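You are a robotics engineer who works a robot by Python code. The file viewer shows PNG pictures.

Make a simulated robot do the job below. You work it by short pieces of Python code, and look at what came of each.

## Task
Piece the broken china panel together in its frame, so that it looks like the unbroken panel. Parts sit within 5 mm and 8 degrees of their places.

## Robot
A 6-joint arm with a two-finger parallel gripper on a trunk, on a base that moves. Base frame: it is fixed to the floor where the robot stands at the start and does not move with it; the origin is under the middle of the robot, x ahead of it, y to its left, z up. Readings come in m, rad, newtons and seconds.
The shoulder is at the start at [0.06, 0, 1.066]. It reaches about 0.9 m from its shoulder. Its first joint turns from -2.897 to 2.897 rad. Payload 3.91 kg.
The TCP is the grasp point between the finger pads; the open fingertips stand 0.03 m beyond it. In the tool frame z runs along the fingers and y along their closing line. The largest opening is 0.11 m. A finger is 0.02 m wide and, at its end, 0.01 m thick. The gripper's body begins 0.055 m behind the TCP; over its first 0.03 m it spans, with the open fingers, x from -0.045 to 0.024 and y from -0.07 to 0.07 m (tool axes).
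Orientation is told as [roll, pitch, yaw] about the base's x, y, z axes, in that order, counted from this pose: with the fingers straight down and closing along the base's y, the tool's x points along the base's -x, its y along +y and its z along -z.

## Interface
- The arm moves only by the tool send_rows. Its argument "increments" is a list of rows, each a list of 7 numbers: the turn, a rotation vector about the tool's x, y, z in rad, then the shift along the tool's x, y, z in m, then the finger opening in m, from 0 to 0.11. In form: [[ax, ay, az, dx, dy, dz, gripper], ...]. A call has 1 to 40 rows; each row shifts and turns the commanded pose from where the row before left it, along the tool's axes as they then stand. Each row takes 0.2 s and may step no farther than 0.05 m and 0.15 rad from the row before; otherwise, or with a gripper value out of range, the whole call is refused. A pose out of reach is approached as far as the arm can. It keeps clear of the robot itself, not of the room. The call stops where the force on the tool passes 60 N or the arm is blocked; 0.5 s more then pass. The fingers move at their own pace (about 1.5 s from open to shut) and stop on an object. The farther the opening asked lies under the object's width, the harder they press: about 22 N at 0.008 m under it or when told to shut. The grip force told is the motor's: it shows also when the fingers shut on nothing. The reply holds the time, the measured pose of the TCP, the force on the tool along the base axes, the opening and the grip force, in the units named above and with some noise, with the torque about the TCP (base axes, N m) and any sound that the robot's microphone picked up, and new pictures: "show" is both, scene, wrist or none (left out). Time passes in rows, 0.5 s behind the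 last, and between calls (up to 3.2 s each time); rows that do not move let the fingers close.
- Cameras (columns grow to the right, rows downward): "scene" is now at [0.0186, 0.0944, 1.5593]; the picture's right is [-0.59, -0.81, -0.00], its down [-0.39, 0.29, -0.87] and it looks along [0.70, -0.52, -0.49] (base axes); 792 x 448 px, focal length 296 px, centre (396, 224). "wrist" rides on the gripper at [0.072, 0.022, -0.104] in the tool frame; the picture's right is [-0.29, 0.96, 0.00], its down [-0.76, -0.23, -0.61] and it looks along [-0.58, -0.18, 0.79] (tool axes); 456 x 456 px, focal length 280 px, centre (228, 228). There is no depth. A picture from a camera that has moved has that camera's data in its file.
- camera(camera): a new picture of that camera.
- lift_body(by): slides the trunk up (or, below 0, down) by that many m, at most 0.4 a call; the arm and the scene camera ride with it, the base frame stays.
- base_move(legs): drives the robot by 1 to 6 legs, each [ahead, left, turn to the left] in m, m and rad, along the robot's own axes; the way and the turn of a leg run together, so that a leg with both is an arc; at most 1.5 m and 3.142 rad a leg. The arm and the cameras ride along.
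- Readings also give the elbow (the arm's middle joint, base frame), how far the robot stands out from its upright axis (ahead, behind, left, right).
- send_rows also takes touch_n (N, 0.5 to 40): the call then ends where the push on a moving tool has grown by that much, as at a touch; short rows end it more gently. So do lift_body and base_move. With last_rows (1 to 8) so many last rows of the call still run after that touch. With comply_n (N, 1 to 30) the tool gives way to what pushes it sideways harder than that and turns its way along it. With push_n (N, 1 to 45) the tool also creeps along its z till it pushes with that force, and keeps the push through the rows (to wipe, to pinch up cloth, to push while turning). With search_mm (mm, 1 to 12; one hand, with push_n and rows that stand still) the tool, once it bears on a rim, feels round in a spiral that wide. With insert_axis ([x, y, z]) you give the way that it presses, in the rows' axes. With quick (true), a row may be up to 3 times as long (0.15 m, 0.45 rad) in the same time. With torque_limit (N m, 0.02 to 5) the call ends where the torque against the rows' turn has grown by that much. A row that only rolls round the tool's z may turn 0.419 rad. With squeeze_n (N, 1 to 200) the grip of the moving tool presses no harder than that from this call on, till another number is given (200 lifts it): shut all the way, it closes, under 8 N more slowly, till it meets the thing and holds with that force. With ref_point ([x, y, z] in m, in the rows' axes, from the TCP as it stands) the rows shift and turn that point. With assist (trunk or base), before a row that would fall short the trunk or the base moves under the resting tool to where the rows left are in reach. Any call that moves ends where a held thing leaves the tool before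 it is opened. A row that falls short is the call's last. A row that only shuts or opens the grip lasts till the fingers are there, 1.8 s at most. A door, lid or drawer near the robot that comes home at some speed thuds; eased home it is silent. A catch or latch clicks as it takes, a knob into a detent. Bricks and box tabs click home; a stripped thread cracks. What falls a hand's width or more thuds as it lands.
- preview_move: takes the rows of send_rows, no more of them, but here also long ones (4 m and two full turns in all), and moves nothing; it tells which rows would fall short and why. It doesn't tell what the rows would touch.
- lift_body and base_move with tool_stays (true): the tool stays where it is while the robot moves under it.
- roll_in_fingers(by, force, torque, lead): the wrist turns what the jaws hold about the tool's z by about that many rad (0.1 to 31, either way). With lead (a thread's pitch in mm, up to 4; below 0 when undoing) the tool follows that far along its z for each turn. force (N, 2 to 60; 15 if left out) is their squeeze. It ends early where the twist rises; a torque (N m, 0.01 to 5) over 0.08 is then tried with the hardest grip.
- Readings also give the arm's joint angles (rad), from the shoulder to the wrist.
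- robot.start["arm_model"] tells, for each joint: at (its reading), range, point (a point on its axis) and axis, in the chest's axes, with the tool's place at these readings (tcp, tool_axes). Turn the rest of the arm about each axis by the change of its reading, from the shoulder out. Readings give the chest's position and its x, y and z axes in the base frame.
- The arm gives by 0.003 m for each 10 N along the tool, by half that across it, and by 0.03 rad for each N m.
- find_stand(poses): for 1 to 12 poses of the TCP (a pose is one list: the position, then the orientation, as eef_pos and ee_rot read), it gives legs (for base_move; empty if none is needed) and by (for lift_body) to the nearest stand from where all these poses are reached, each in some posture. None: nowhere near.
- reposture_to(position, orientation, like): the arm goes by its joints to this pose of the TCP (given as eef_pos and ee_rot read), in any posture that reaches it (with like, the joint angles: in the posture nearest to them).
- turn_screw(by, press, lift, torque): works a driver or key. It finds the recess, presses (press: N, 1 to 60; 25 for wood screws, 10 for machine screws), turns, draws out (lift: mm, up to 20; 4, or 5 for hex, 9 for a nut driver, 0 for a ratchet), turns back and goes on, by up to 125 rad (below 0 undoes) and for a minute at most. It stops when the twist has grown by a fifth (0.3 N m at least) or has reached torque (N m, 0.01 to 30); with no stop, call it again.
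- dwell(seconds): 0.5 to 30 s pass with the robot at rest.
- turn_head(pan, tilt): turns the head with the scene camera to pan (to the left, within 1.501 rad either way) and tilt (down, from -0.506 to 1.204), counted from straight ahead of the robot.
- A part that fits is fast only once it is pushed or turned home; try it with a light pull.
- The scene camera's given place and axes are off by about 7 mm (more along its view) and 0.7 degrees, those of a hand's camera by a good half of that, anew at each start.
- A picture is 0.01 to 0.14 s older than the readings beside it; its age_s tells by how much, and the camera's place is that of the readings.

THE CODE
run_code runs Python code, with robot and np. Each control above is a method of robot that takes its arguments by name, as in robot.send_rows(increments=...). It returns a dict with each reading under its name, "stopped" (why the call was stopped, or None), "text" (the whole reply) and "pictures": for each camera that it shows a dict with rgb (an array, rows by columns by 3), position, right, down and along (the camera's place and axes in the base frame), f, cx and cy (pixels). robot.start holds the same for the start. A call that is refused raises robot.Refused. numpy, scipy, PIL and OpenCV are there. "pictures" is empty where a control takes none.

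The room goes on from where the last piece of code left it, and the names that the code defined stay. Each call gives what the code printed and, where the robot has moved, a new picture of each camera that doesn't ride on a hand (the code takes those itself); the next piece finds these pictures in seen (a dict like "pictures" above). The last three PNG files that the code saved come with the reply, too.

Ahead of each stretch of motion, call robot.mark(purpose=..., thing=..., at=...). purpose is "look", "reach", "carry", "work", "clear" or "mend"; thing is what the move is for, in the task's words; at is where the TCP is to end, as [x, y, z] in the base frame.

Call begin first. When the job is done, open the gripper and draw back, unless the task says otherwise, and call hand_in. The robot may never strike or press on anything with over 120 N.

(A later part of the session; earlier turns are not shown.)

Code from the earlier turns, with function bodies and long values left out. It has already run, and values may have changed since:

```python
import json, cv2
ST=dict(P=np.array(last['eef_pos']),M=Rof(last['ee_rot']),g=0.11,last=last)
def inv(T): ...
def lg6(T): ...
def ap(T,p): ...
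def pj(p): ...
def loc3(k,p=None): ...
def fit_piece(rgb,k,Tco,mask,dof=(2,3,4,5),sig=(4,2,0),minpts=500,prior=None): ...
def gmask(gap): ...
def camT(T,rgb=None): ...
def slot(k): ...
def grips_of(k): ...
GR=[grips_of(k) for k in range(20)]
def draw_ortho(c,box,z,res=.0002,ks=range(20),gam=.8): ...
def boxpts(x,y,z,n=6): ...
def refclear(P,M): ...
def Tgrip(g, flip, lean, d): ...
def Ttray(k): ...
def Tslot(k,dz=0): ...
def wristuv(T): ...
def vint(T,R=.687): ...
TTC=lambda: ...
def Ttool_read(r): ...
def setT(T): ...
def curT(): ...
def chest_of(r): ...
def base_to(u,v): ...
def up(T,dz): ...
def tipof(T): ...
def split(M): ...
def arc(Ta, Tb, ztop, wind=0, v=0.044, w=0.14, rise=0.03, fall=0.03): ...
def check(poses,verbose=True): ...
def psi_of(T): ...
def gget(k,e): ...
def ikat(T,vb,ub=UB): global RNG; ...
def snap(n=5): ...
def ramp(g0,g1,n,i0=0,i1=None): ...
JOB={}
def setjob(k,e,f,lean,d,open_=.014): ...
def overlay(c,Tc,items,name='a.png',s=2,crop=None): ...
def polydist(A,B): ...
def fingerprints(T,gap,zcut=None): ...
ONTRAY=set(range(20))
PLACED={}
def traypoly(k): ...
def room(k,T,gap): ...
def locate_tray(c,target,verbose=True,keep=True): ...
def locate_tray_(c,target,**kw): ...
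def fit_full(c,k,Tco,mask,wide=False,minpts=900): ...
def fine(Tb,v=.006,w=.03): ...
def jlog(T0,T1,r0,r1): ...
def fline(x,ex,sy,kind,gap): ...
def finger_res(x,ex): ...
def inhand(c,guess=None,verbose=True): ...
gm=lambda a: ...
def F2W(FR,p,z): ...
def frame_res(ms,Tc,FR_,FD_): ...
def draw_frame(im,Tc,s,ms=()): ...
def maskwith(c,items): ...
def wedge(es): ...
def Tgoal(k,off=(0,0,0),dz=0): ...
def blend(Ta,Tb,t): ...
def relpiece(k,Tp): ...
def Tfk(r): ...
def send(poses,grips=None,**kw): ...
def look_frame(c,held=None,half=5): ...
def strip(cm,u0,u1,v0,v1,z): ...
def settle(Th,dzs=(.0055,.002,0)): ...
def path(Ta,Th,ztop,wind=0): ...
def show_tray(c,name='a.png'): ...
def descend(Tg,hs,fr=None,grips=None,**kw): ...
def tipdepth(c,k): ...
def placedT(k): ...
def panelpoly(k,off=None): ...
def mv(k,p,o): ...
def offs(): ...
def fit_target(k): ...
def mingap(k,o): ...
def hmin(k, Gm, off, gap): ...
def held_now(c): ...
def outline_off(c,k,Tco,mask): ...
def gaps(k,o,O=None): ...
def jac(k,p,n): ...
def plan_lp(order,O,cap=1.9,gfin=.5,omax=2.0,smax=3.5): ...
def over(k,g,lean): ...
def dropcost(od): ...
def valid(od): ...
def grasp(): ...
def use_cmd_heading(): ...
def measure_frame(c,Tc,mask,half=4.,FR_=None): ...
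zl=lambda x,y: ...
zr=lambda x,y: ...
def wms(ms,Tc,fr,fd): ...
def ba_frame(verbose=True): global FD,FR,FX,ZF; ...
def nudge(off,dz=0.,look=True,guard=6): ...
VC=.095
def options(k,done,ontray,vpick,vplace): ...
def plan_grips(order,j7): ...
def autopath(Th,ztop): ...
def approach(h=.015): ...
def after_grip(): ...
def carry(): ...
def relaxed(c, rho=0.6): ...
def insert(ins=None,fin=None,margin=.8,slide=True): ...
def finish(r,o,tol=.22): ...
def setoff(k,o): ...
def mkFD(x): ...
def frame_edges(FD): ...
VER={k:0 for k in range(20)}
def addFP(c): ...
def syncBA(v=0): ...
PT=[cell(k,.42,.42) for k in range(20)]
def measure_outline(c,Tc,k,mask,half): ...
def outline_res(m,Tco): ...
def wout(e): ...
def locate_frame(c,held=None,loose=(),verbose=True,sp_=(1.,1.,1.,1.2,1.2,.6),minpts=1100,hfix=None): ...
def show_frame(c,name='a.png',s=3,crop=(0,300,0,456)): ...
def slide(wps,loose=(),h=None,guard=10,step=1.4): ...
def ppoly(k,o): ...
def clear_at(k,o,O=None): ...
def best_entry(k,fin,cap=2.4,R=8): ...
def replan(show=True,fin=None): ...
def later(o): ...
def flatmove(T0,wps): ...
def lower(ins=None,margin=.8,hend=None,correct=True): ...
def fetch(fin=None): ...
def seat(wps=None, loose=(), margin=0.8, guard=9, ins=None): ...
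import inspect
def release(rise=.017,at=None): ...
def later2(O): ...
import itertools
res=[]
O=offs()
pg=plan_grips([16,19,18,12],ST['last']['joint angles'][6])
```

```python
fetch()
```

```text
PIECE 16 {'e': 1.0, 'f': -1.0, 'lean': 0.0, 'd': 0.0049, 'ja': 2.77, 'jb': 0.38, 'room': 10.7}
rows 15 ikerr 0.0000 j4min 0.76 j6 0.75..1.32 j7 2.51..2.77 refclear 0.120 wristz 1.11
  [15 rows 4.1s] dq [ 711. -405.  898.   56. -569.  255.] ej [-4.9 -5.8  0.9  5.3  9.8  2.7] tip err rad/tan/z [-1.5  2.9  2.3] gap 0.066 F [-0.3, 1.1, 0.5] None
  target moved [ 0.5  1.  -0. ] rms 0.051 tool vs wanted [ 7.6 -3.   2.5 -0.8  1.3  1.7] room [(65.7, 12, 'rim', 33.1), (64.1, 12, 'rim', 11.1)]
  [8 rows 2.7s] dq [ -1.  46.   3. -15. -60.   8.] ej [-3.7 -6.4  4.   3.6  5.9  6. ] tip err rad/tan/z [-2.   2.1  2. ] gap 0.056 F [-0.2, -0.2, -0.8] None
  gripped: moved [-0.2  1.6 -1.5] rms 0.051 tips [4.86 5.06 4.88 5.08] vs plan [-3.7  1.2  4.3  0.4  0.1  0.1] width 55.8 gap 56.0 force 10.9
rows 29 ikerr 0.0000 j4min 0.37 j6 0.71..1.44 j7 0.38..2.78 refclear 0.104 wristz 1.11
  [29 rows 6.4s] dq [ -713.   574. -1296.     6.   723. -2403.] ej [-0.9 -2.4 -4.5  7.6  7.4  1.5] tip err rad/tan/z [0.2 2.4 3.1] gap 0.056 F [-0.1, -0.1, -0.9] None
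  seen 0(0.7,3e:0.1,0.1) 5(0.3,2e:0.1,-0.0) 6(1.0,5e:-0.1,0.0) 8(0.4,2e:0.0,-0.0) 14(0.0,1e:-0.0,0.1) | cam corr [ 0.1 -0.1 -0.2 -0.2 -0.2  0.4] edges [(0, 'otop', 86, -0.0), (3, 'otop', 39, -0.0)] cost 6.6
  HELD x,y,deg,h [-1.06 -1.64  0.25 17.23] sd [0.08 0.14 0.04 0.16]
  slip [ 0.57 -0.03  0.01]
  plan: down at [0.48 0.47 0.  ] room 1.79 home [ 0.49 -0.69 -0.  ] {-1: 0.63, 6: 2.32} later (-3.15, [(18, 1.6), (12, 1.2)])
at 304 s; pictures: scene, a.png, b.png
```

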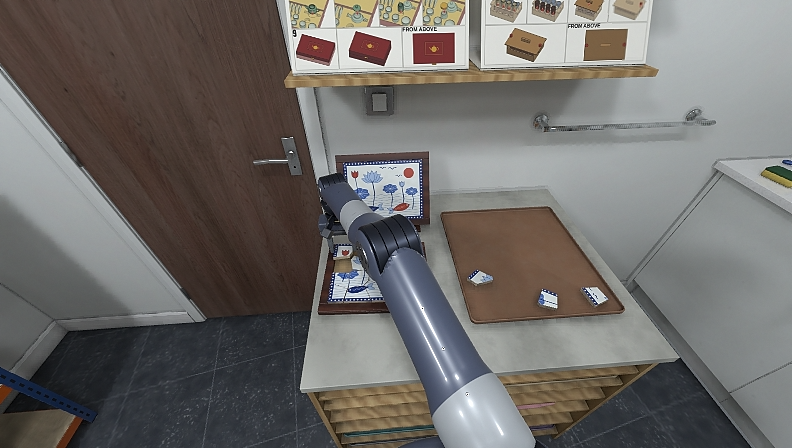

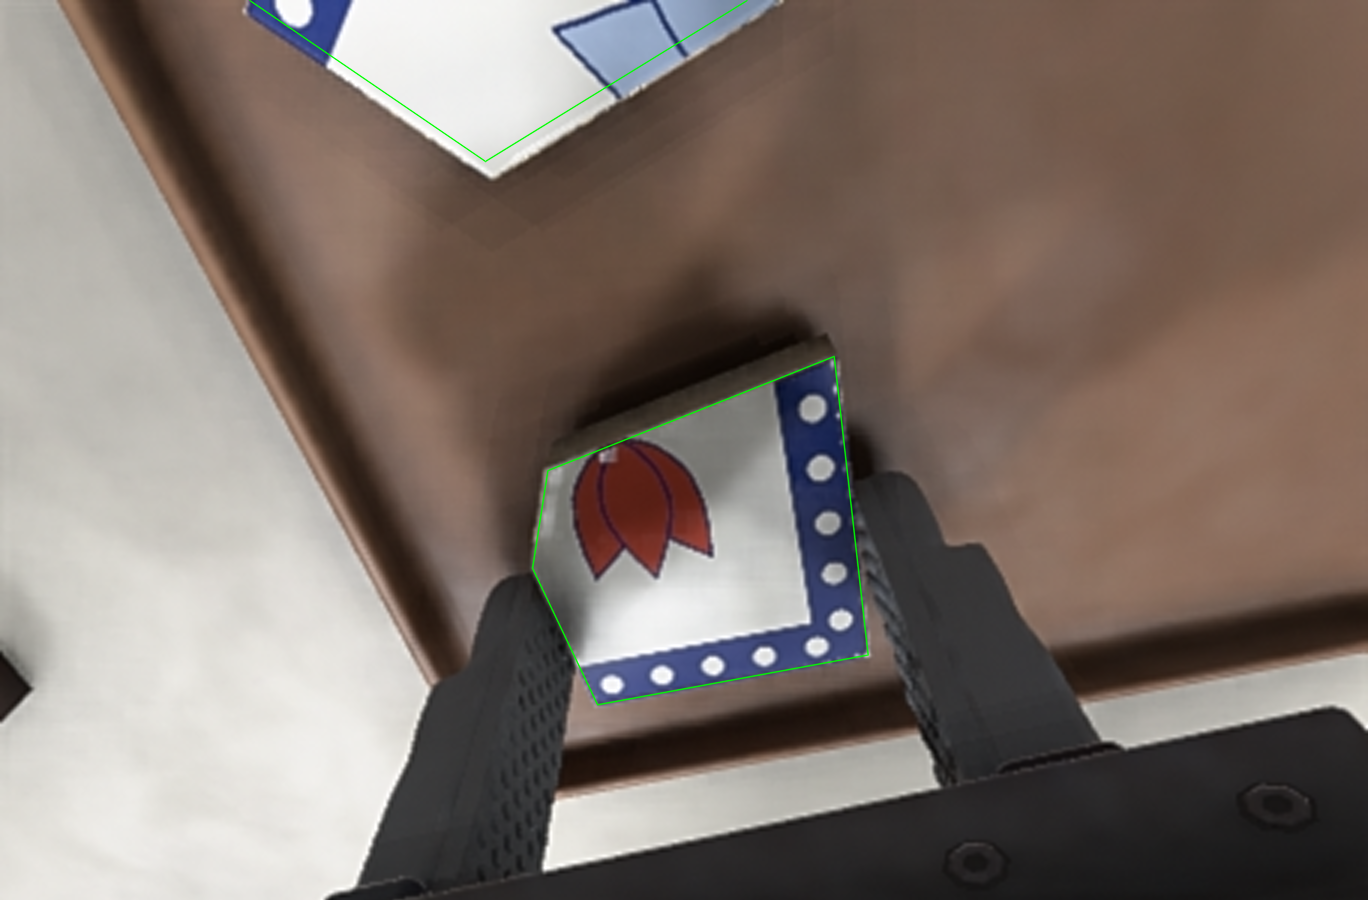

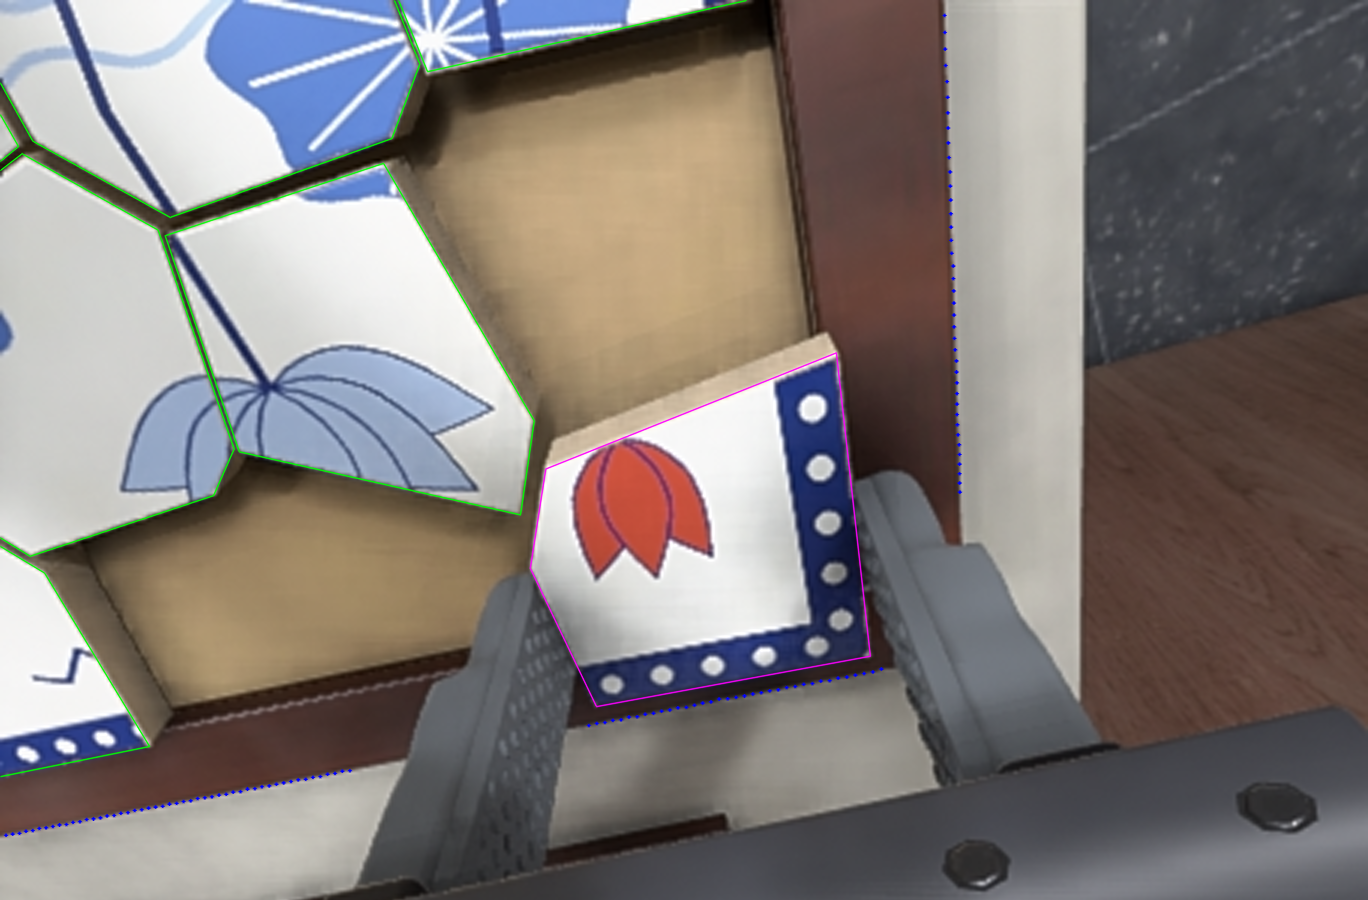

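```python
r,o=lower(ins=[0.45,0.35,0],margin=1.0)
print(later(o))
```

```text
[11 rows 2.4s] dq [  2.  12.  33.  -8. -46.  -7.] ej [ 0.2 -1.4 -7.5  7.5  9.4 -1.2] tip err rad/tan/z [0.6 1.6 3.4] gap 0.056 F [0.6, 0.5, -0.7] None
  seen 0(0.5,3e:0.0,0.1) 5(0.0,1e:0.1,0.0) 6(1.0,5e:-0.1,0.0) 8(0.4,2e:-0.1,0.1) 14(0.0,1e:-0.0,0.1) | cam corr [ 0.2  0.2 -0.9 -0.6  0.1  0.5] edges [(0, 'otop', 80, -0.1), (3, 'otop', 36, 0.0)] cost 8.5
  HELD x,y,deg,h [ 0.43  0.34 -0.23  1.79] sd [0.08 0.14 0.05 0.15]
  NOW [ 0.43  0.34 -0.23  1.79] wanted [0.45 0.35 0.  ] 1.0 gaps {-1: 1.56, 6: 1.84} slip [ 0.4 -0.   0. ]
(-3.05, [(18, 1.3), (12, 1.2)])
at 306 s; pictures: scene, a.png
```

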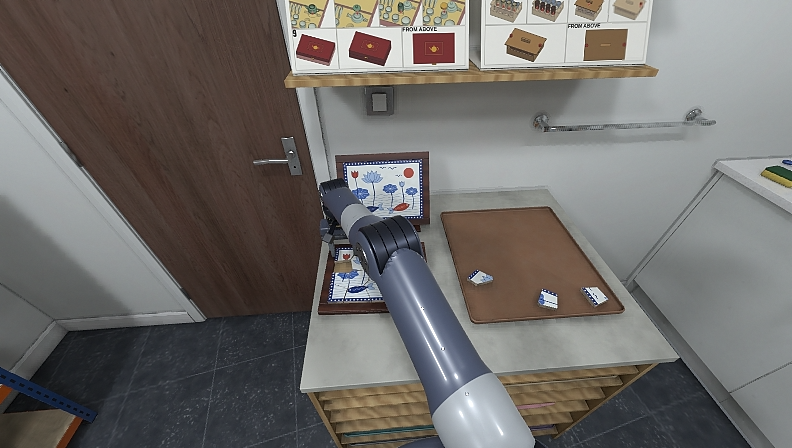

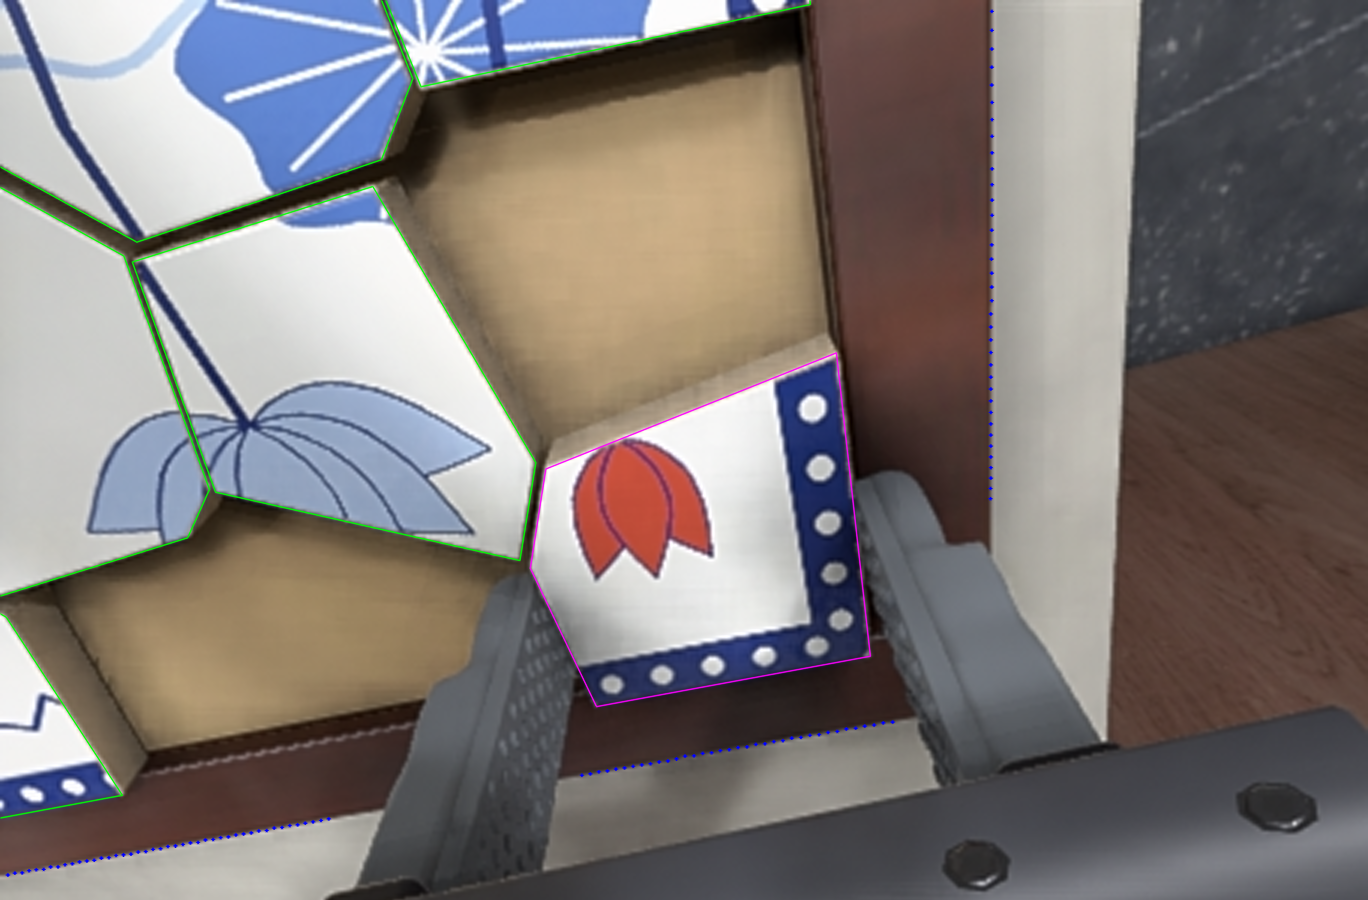

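```python
r,o=slide([(-0.55,-0.85,0)],guard=6,step=1.0)
print(later(o))
if o[1]<-.45 and o[0]<.2: release();addFP(ST['c']);print(later2(offs()))
```

```text
[4 rows 1.0s] dq [-1.  9. -8. -8. -2.  6.] ej [ -1.2  -0.7 -13.2   5.5  15.5   4.3] tip err rad/tan/z [0.8 2.1 4.8] gap 0.056 F [-0.1, -0.5, -0.9] None
  seen 0(0.5,3e:0.0,0.1) 5(0.0,1e:0.1,0.0) 6(1.0,5e:-0.0,0.1) 8(0.3,2e:-0.1,0.1) 14(0.0,1e:-0.0,0.1) | cam corr [ 0.4  0.  -0.3 -0.2 -0.2  0.1] edges [(0, 'otop', 80, -0.1), (3, 'otop', 35, 0.0)] cost 7.2
  HELD x,y,deg,h [-0.65 -0.89  0.29  2.11] sd [0.08 0.14 0.05 0.15]
  NOW [-0.65 -0.89  0.29  2.11] wanted (-0.55, -0.85, 0) gaps {-1: 0.3, 6: 3.6} slip [ 0.4 -0.   0. ]
(-3.19, [(18, 1.6), (12, 1.3)])
  [4 rows 1.7s] dq [  1. -23.   9.  -6.  12.  -4.] ej [  0.9   5.6 -19.5   5.6  18.4   2.1] tip err rad/tan/z [0.6 0.7 2.6] gap 0.0629 F [0.2, 0.3, 0.3] None
  placed 16 frac 1.00 rms 0.046 edges 3 off [-0.7  -0.51 -0.06] change [-0.1  0.4 -6.2] free tilt/z [2.  5.1 0.3]
  seen 0(0.8,3e:0.1,-0.0) 5(0.4,2e:0.2,0.1) 6(1.0,5e:0.1,0.1) 8(0.4,3e:0.1,0.0) 14(0.0,1e:-0.0,0.0) | cam corr [ 0.2 -0.1 -0.4  0.   0.  -0.1] edges [(0, 'otop', 89, -0.0), (3, 'otop', 36, -0.0)] cost 7.2
PLACED 16 [-0.7  -0.51 -0.06] moved in the drop [-0.05  0.37 -0.35] gaps {-1: 0.6, 6: 3.5}
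(-3.21, [(19, [1.1, -1.0], 2.0), (18, [0.3, 0.2], 1.6), (12, [1.0, -0.0], 1.3)])
at 309 s; pictures: scene, a.png
```

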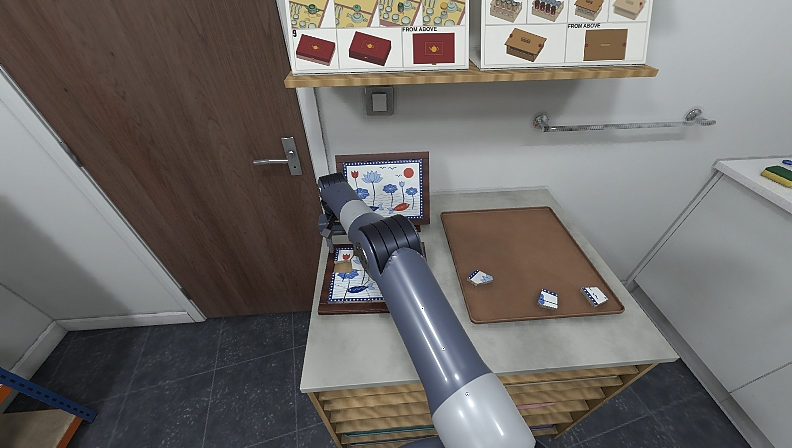

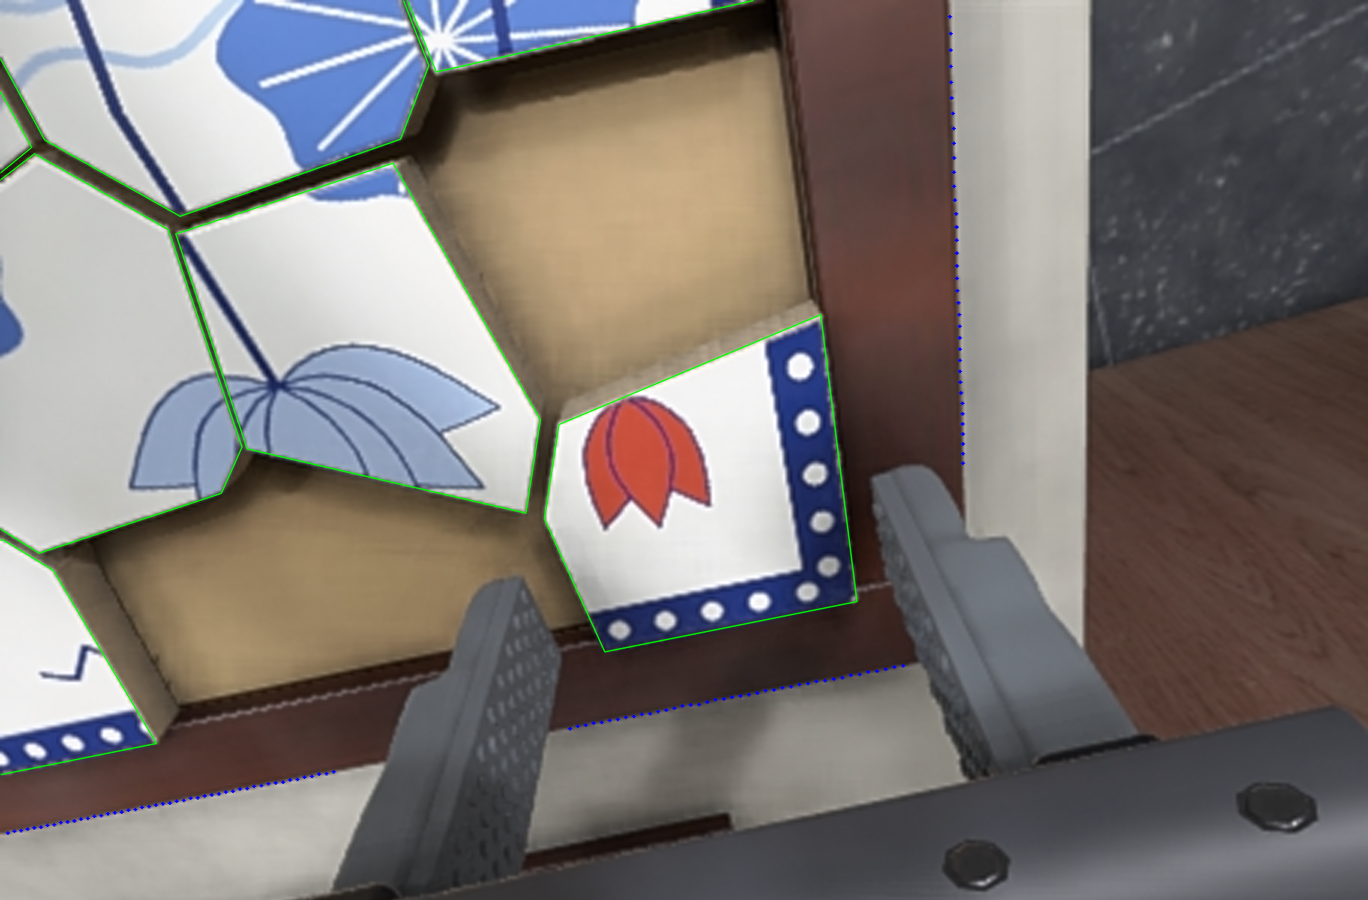

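```python
fetch(fin=(1.9,-0.6,0))
```

```text
PIECE 19 {'e': 0.0, 'f': 1.0, 'lean': 0.0, 'd': 0.0049, 'ja': -0.93, 'jb': 1.87, 'room': 14.8}
rows 23 ikerr 0.0000 j4min 0.37 j6 0.99..1.43 j7 -0.93..0.37 refclear 0.109 wristz 1.11
  [23 rows 5.5s] dq [ 1210.  -242.   531.    -8.  -291. -1307.] ej [-3.5 -5.8  2.7 -2.2 11.1  2.8] tip err rad/tan/z [-2.5  1.6  2.7] gap 0.0572 F [0.2, 0.0, 0.3] None
  target moved [-0.6 -0.4  0.4] rms 0.024 tool vs wanted [-7.4  5.5 -2.3  1.1 -2.1  1.3] room [(64.1, 18, 'rim', 37.1), (131.7, 18, 'rim', 15.4)]
  [8 rows 2.4s] dq [ -0.  28.  14.   2. -60.   3.] ej [-4.8 -7.5  8.8 -0.2  6.   5.9] tip err rad/tan/z [-3.3  2.9  2. ] gap 0.0463 F [0.4, -0.4, 0.3] None
  gripped: moved [-1.1  0.3  6.2] rms 0.025 tips [5.45 5.47 5.4  5.41] vs plan [-0.3 -2.7 -2.7 -1.2  0.4  0.5] width 46.4 gap 46.3 force 10.2
rows 21 ikerr 0.0000 j4min 0.71 j6 1.01..1.27 j7 -0.92..1.87 refclear 0.088 wristz 1.11
  [21 rows 5.1s] dq [-1053.    60.  -198.    -5.   140.  2784.] ej [-1.  -2.  -3.1  3.3  8.5 -1.6] tip err rad/tan/z [-0.4  1.4  2.2] gap 0.0463 F [-0.3, 0.1, -0.8] None
  seen 0(0.7,3e:-0.0,-0.1) 1(0.8,3e:-0.0,-0.0) 5(0.8,1e:-0.1,0.1) 6(1.0,5e:-0.1,0.0) 8(0.7,4e:0.1,-0.0) 9(0.0,1e:0.1,-0.0) 10(1.0,5e:-0.0,0.0) 13(0.0,2e:-0.0,0.1) 15(1.0,3e:0.3,0.0) 16(0.0,2e:-0.1,-0.0) | cam corr [ 0.6  0.5 -0.1  1.   0.7  0.2] edges [(0, 'otop', 9, -0.0), (2, 'otop', 24, -0.1)] cost 12.9
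  HELD x,y,deg,h [-2.07  1.16 -0.21 16.38] sd [0.14 0.07 0.04 0.13]
  slip [ 0.39  0.1  -0.03]
  plan: down at [-1.11  0.72  0.  ] room 2.04 home [ 1.9 -0.6  0. ] {-1: 0.72, 5: -0.69, 0: 3.18} later (-2.97, [(18, 1.5), (12, 1.4)])
at 322 s; pictures: scene, a.png, b.png
```

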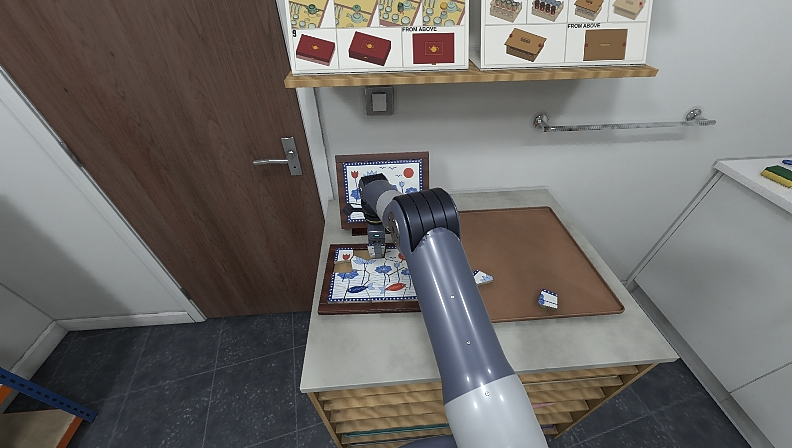

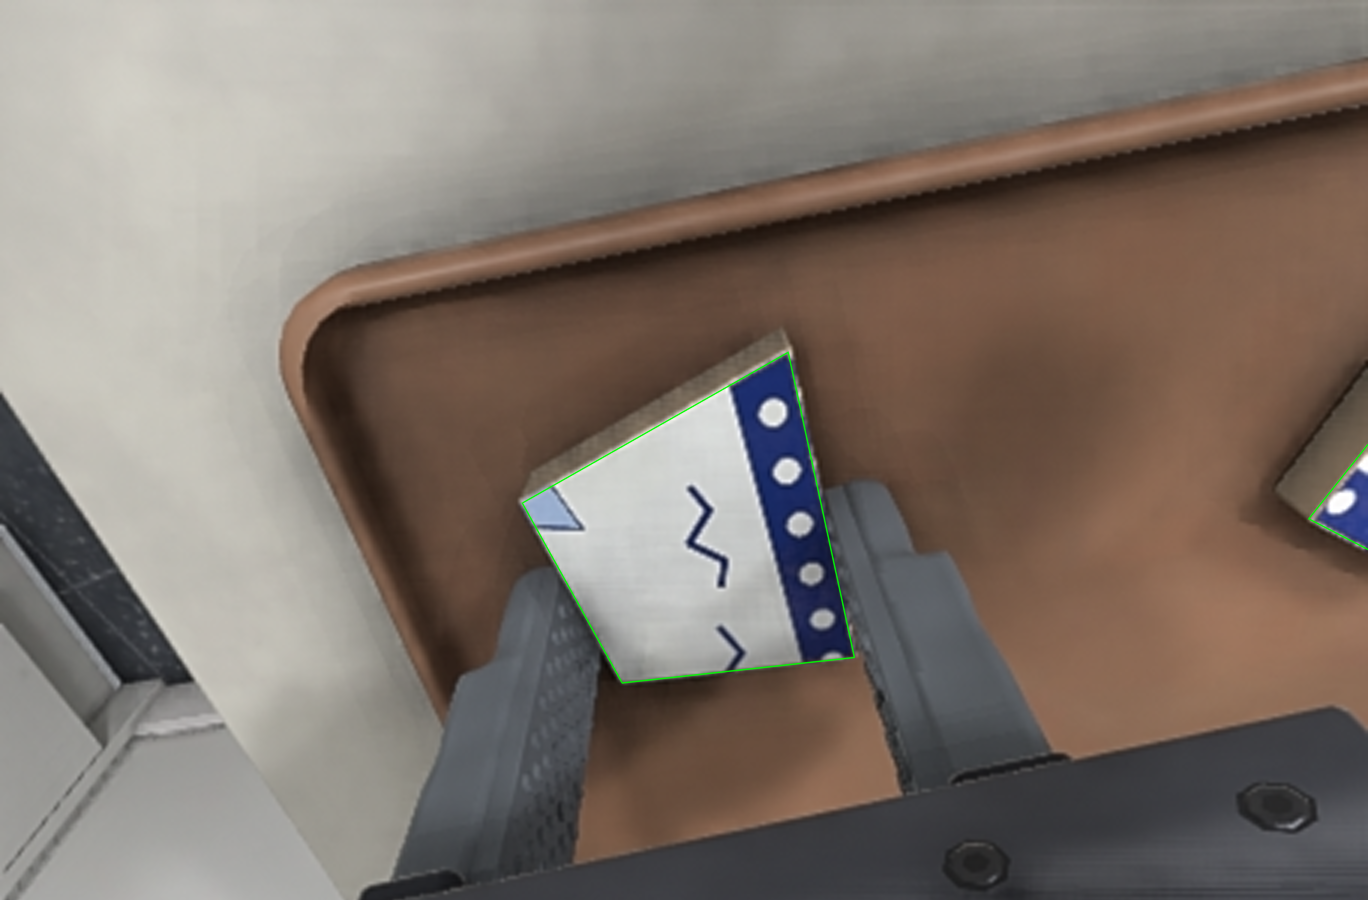

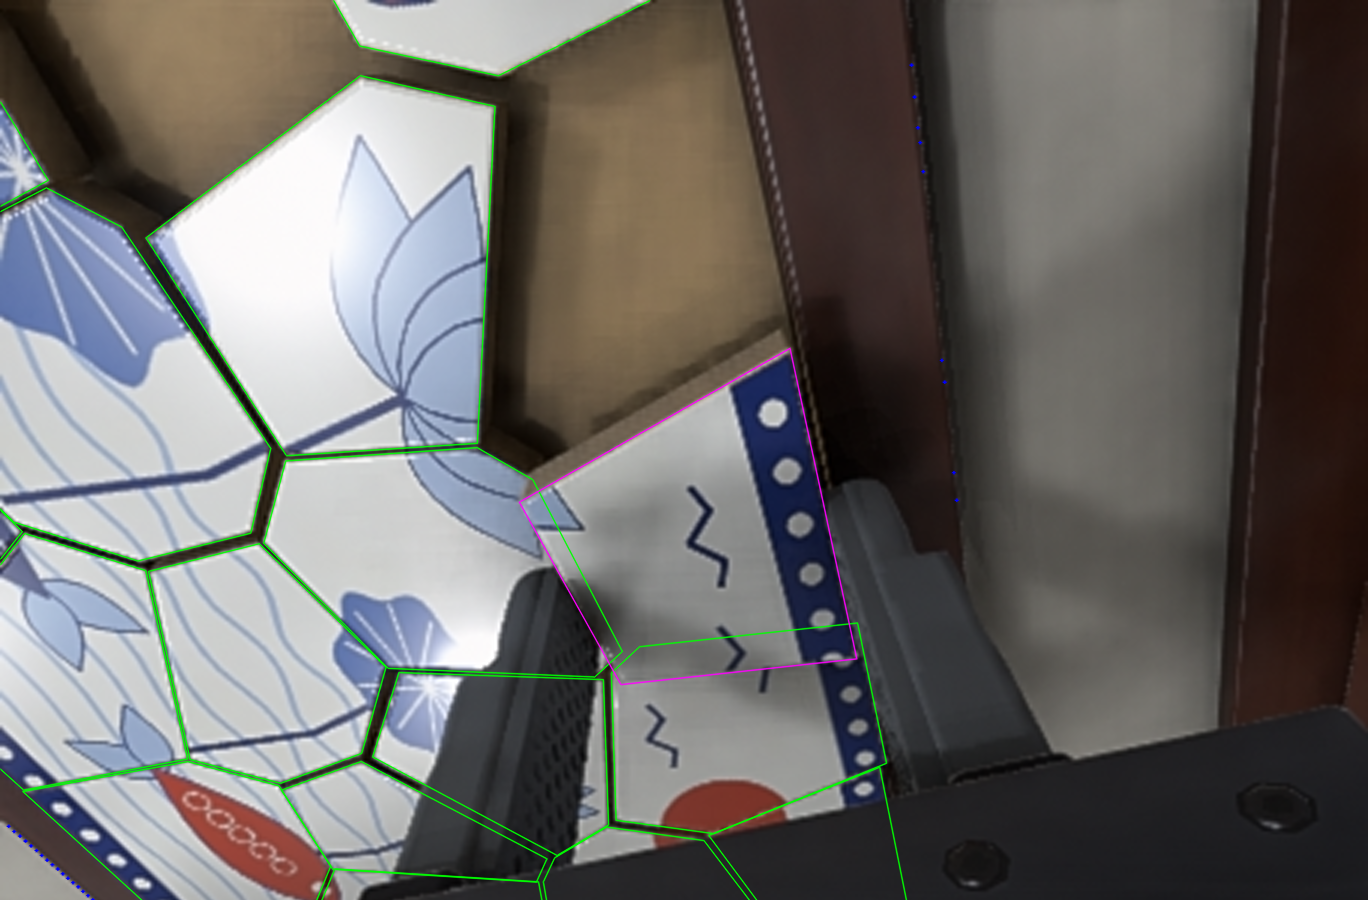

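```python
print(clear_at(19,[-1.9,.8,0]))
r,o=seat(wps=[(1.0,0.3,0),(2.1,0.1,0)],ins=np.array([-1.9,.8,0]),margin=1.7,loose=(5,),guard=9)
print(later(o));print({k:v.round(2).tolist() for k,v in offs().items()})
```

```text
{-1: 2.12, 5: 2.84, 0: 2.1}
  down at [-1.9  0.8  0. ] {-1: 2.12, 5: 2.84, 0: 2.1}
  [10 rows 2.2s] dq [  8.  15.   6.  -3. -25.  -1.] ej [-2.8 -5.1  0.9  3.4  6.6  3.4] tip err rad/tan/z [-0.8  2.5  2.9] gap 0.0463 F [0.9, 0.5, -1.0] None
  placed 5 frac 0.77 rms 0.022 edges 0 off [ 1.27 -1.09  0.23] change [0.7 0.2 7. ] free tilt/z [-0.8 -9.9 -0.1]
  seen 0(0.7,3e:-0.1,-0.1) 1(0.6,3e:-0.1,-0.0) 6(1.0,5e:-0.1,0.0) 8(0.6,4e:-0.0,-0.0) 9(0.0,1e:0.1,-0.0) 10(1.0,5e:-0.0,-0.0) 13(0.0,2e:0.1,0.0) 15(0.9,3e:0.1,0.0) 16(0.0,2e:-0.0,-0.0) | cam corr [ 0.5  0.2 -0.1  0.7  0.1  0.2] edges [(0, 'otop', 13, -0.0), (2, 'otop', 16, -0.1)] cost 11.7
  HELD x,y,deg,h [1.68 0.75 0.27 7.61] sd [0.14 0.07 0.05 0.13]
  NOW [1.68 0.75 0.27 7.61] wanted [2.1 0.1 0. ] 7.2 gaps {-1: 1.92, 5: 0.12, 0: 1.92} slip [ 0.7  0.1 -0. ]
(-2.8, [(18, 1.5), (12, 1.3)])
{7: [0.94, 1.54, 0.08], 3: [1.65, 1.26, 0.05], 2: [1.13, 1.44, -0.01], 11: [-0.22, 0.93, -0.01], 17: [1.32, 1.57, -0.14], 15: [0.9, 1.66, -0.05], 1: [0.98, 1.33, -0.55], 4: [0.29, 0.56, 0.35], 14: [-0.71, 1.65, -0.91], 5: [1.27, -1.09, 0.23], 9: [2.01, 2.64, -0.29], 8: [-1.12, 2.37, -0.24], 13: [1.88, 0.2, -0.04], 10: [0.6, 1.61, -0.57], 0: [1.12, 1.88, 0.51], 6: [1.28, 0.97, 0.79], 16: [-0.79, -0.55, -0.08]}
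at 324 s; pictures: scene, a.png
```

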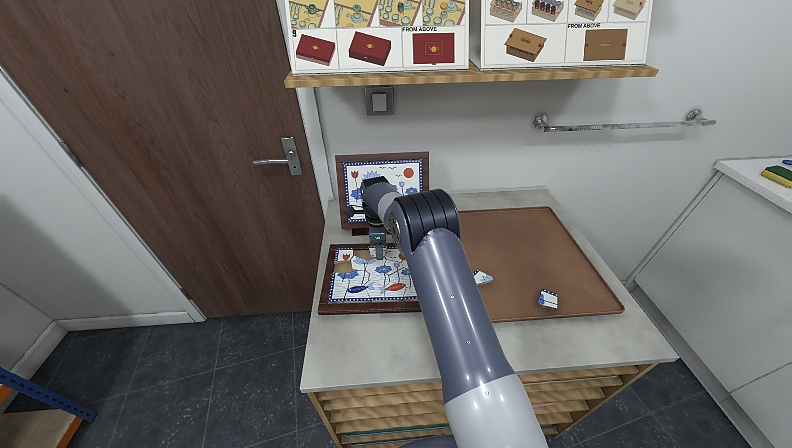

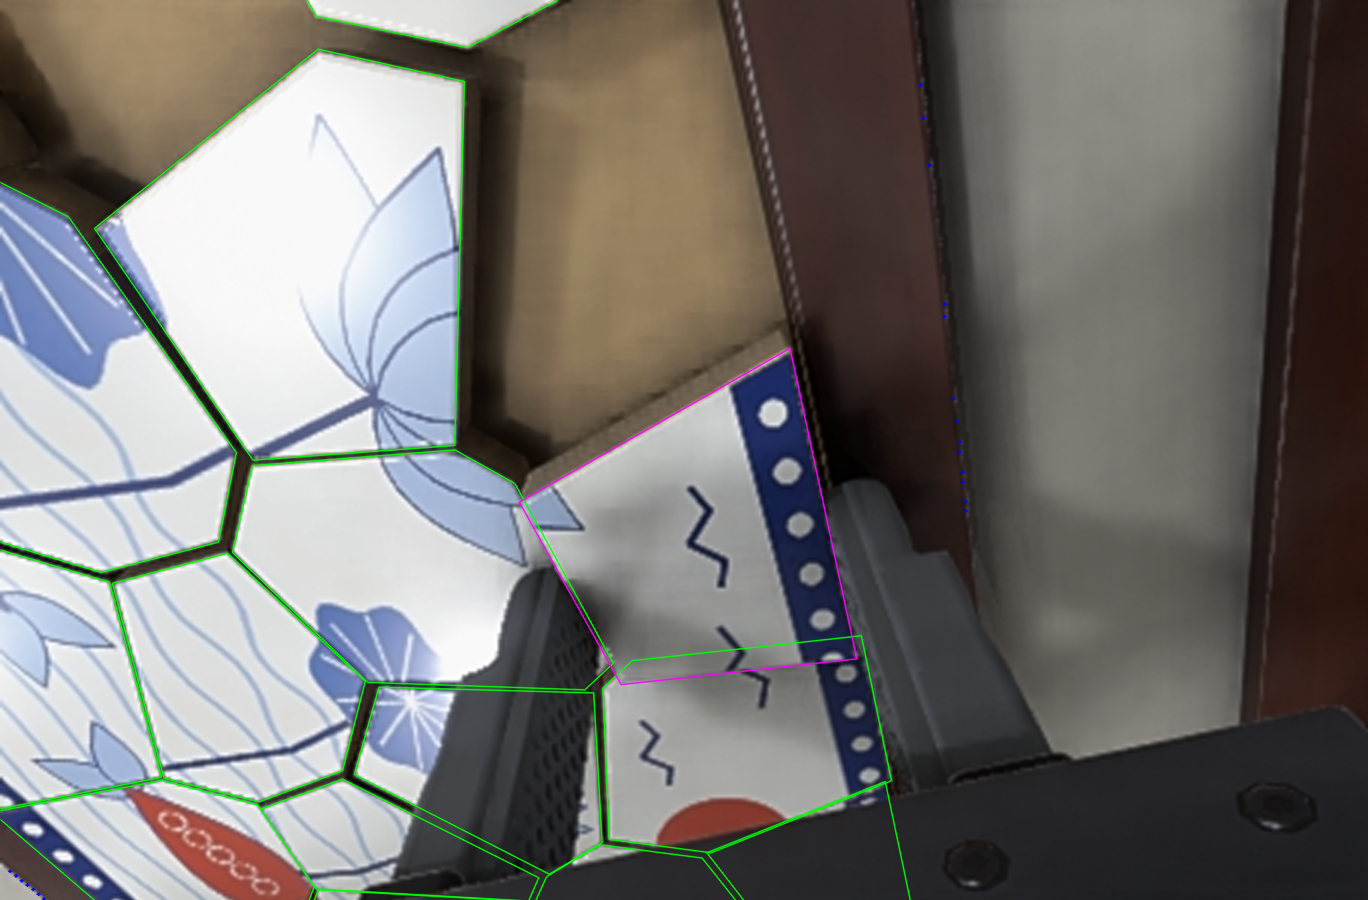

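```python
VER[5]+=1;VER[4]+=1
release(at=np.array([2.35,0.1,0.2,7.4]));addFP(ST['c']);print(later2(offs()));print({k:v.round(2).tolist() for k,v in offs().items()})
```

```text
[6 rows 1.9s] dq [  4. -18.  -7.  -3.  23.  -6.] ej [-1.1 -0.6 -6.7  1.3 13.8  4. ] tip err rad/tan/z [-0.6  1.   2.5] gap 0.0533 F [0.0, 0.3, -0.4] None
  placed 0 frac 0.83 rms 0.017 edges 4 off [1.   1.84 0.49] change [-0.2 -0.1 -0.4] free tilt/z [-17.3  21.1   2.8]
  placed 5 frac 1.00 rms 0.022 edges 5 off [ 2.   -1.04  0.26] change [0.7 0.1 0.6] free tilt/z [-2.3 -2.  -0.2]
  placed 19 frac 1.00 rms 0.032 edges 3 off [ 2.48 -0.17  0.73] change [ 0.1 -0.3  9.2] free tilt/z [ 24.4 -23.8  -0.1]
  seen 1(0.8,3e:-0.0,-0.1) 3(0.0,1e:0.0,0.0) 4(0.0,1e:0.2,-0.0) 6(1.0,5e:-0.2,-0.0) 7(0.0,1e:0.1,0.0) 8(0.7,4e:-0.1,-0.1) 9(0.0,1e:0.0,-0.0) 10(1.0,5e:-0.1,-0.1) 13(0.0,2e:0.0,0.1) 15(1.0,4e:0.0,-0.0) 16(0.0,2e:-0.1,-0.1) | cam corr [ 1.   0.6 -0.5  0.8  0.4  0.1] edges [(0, 'otop', 13, -0.0), (2, 'otop', 31, -0.1)] cost 25.9
PLACED 19 [ 2.48 -0.17  0.73] moved in the drop [ 0.13 -0.27  0.53] gaps {-1: 0.7, 5: 0.1, 0: 2.8}
(-3.03, [(18, [0.2, 0.3], 1.5), (12, [1.7, 0.2], 1.5)])
{7: [1.02, 1.57, 0.07], 3: [1.66, 1.27, 0.05], 2: [1.13, 1.44, -0.01], 11: [-0.22, 0.93, -0.01], 17: [1.32, 1.57, -0.14], 15: [0.9, 1.64, -0.04], 1: [0.95, 1.28, -0.54], 4: [0.41, 0.53, 0.37], 14: [-0.71, 1.65, -0.91], 5: [2.0, -1.04, 0.26], 9: [2.01, 2.64, -0.29], 8: [-1.18, 2.31, -0.33], 13: [1.89, 0.23, -0.03], 10: [0.53, 1.58, -0.61], 0: [1.0, 1.84, 0.49], 6: [1.13, 0.95, 0.83], 16: [-0.86, -0.6, -0.07], 19: [2.48, -0.17, 0.73]}
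at 326 s; pictures: scene, a.png
```

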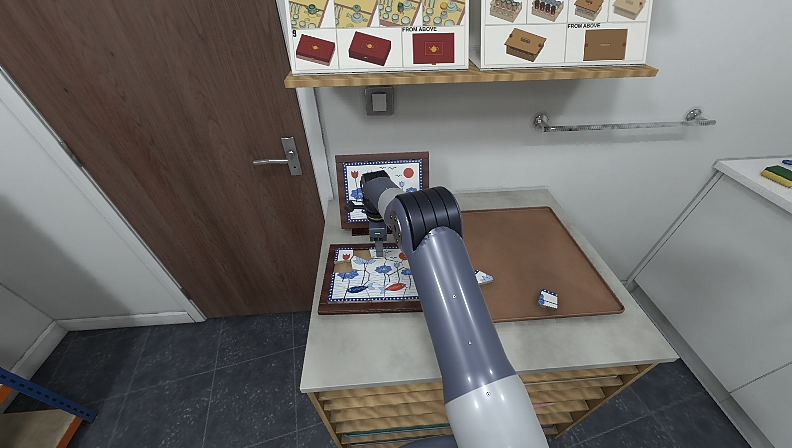

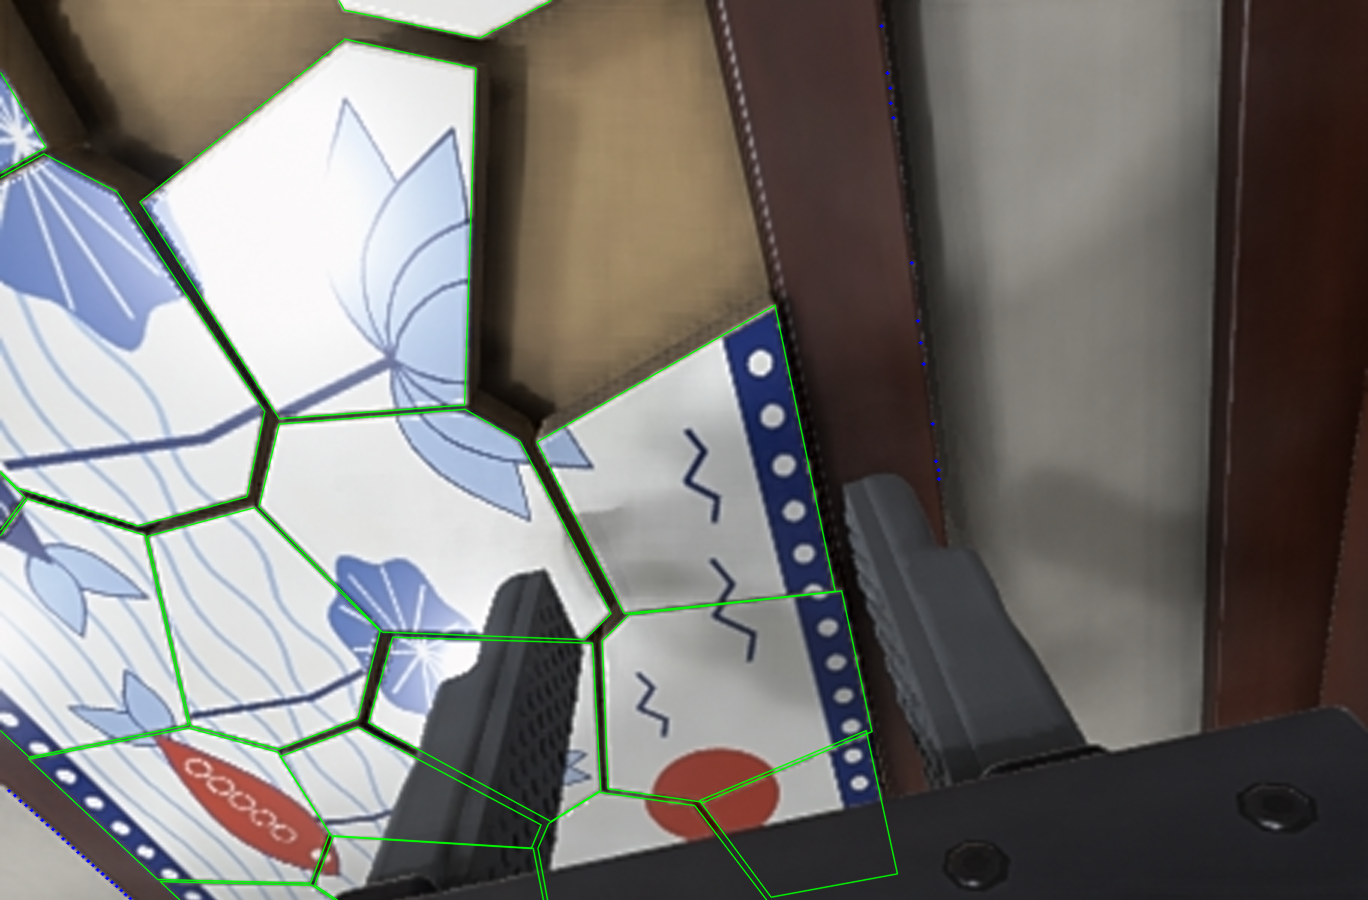

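```python
SRC_GRASP=inspect.getsource(grasp);SQ=17
exec(SRC_GRASP.replace("squeeze_n=12","squeeze_n=SQ"))
fetch()
c=ST['c']
if JOB.get('Gm') is not None:
    T=inv(TTC())@inv(JOB['Gm']);m=gmask(c['r']['finger_gap']-.002)
    fa=fit_piece(JOB['cg']['rgb'],18,T,m,dof=(0,1,2,3,4,5),sig=(2,0));fb=fit_piece(c['rgb'],18,T,m,dof=(0,1,2,3,4,5),sig=(2,0));print('6dof slip',lg6(inv(fa['T'])@fb['T']).round(1),np.sqrt(np.diag(fb['cov'])).round(1))
```

```text
PIECE 18 {'e': 0.0, 'f': -1.0, 'lean': 0.0, 'd': 0.0049, 'ja': 1.35, 'jb': 0.28, 'room': 7.2}
rows 17 ikerr 0.0000 j4min 0.72 j6 0.90..1.27 j7 1.34..1.86 refclear 0.096 wristz 1.11
  [17 rows 4.3s] dq [ 860. -282.  633.    4. -359. -523.] ej [-4.  -2.9 -0.8 -1.5 11.5  3.4] tip err rad/tan/z [-1.7  1.7  1.7] gap 0.0674 F [-0.1, -0.1, -0.5] None
  target moved [ 0.7  1.2 -7.1] rms 0.051 tool vs wanted [ 7.7  0.6  5.8 -1.2  1.3  0.7] room [(132.3, 12, 'rim', 78.0), (141.9, 12, 'rim', 5.9)]
  [8 rows 2.3s] dq [  3.  34.  14.   3. -64.  -9.] ej [-2.7 -6.2  0.6  1.8 15.1  0.1] tip err rad/tan/z [-2.4  1.7  3. ] gap 0.0564 F [0.3, 0.5, -0.2] None
piece not found in the grip
STOP: grip
at 333 s; pictures: scene, a.png
```

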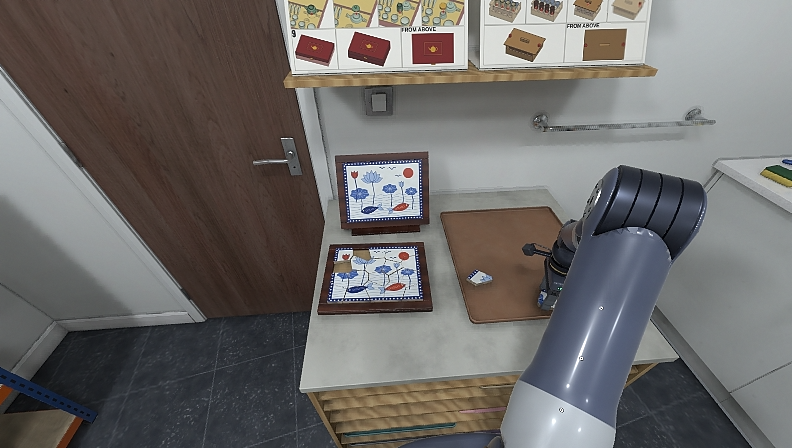

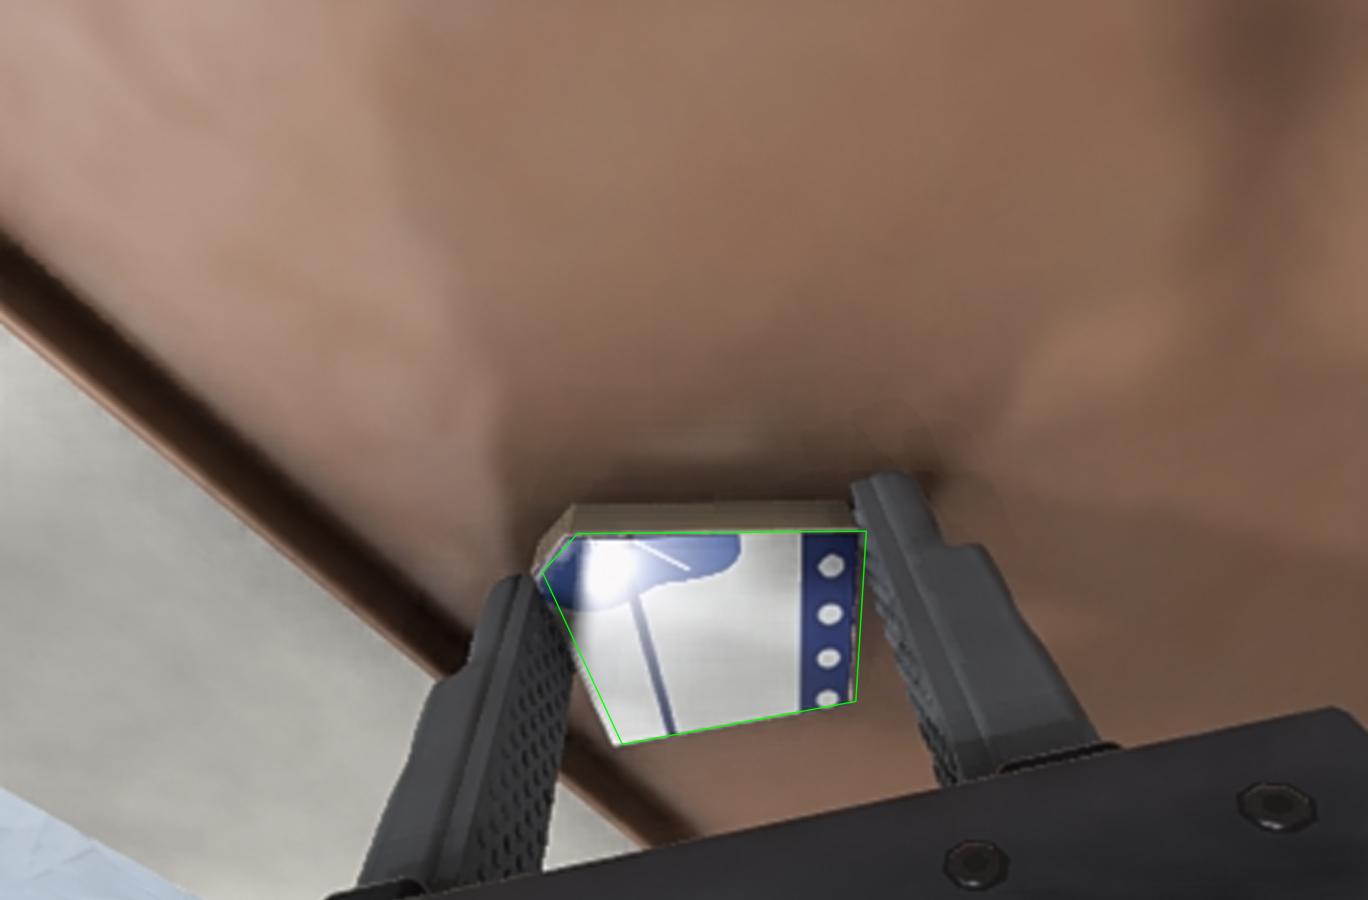

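```python
c=ST['c'];Tco=inv(c['Tc'])@Ttray(18);m=gmask(c['r']['finger_gap']).copy()
f=fit_full(c,18,Tco,m);print(f['rms'],lg6(inv(Tco)@f['T']).round(2),c['r']['grip_force'])
pp=pj(ap(Tco,loc3(18,PT[18])));print(pp.round())
g=cv2.GaussianBlur(c['rgb'].min(2).astype(np.float32),(0,0),3);mk=np.zeros((456,456),np.uint8);cv2.fillPoly(mk,[np.int32(pp)],1);y,x=np.unravel_index(np.argmax(g*mk),g.shape);print(x,y,g[y,x])
m2=m.copy().astype(np.uint8);cv2.circle(m2,(int(x),int(y)),17,1,-1)
f=fit_full(c,18,Tco,m2);print(f['rms'],f['frac'],lg6(inv(Tco)@f['T']).round(2),np.sqrt(np.diag(f['cov'])).round(2))
```

```text
0.08496070664075303 [ 7.42 15.87  0.28  1.32 -1.66  1.92] 15.1
[[207. 249.]
 [180. 191.]
 [192. 177.]
 [290. 176.]
 [286. 234.]]
204 189 247.44044
0.03563032079958871 0.8587641866330391 [-2.45  4.58  0.45  1.45 -0.49  0.48] [34.29 30.94 10.42  0.18  0.87  1.1 ]
at 333 s; pictures: none, as the robot has not moved
```

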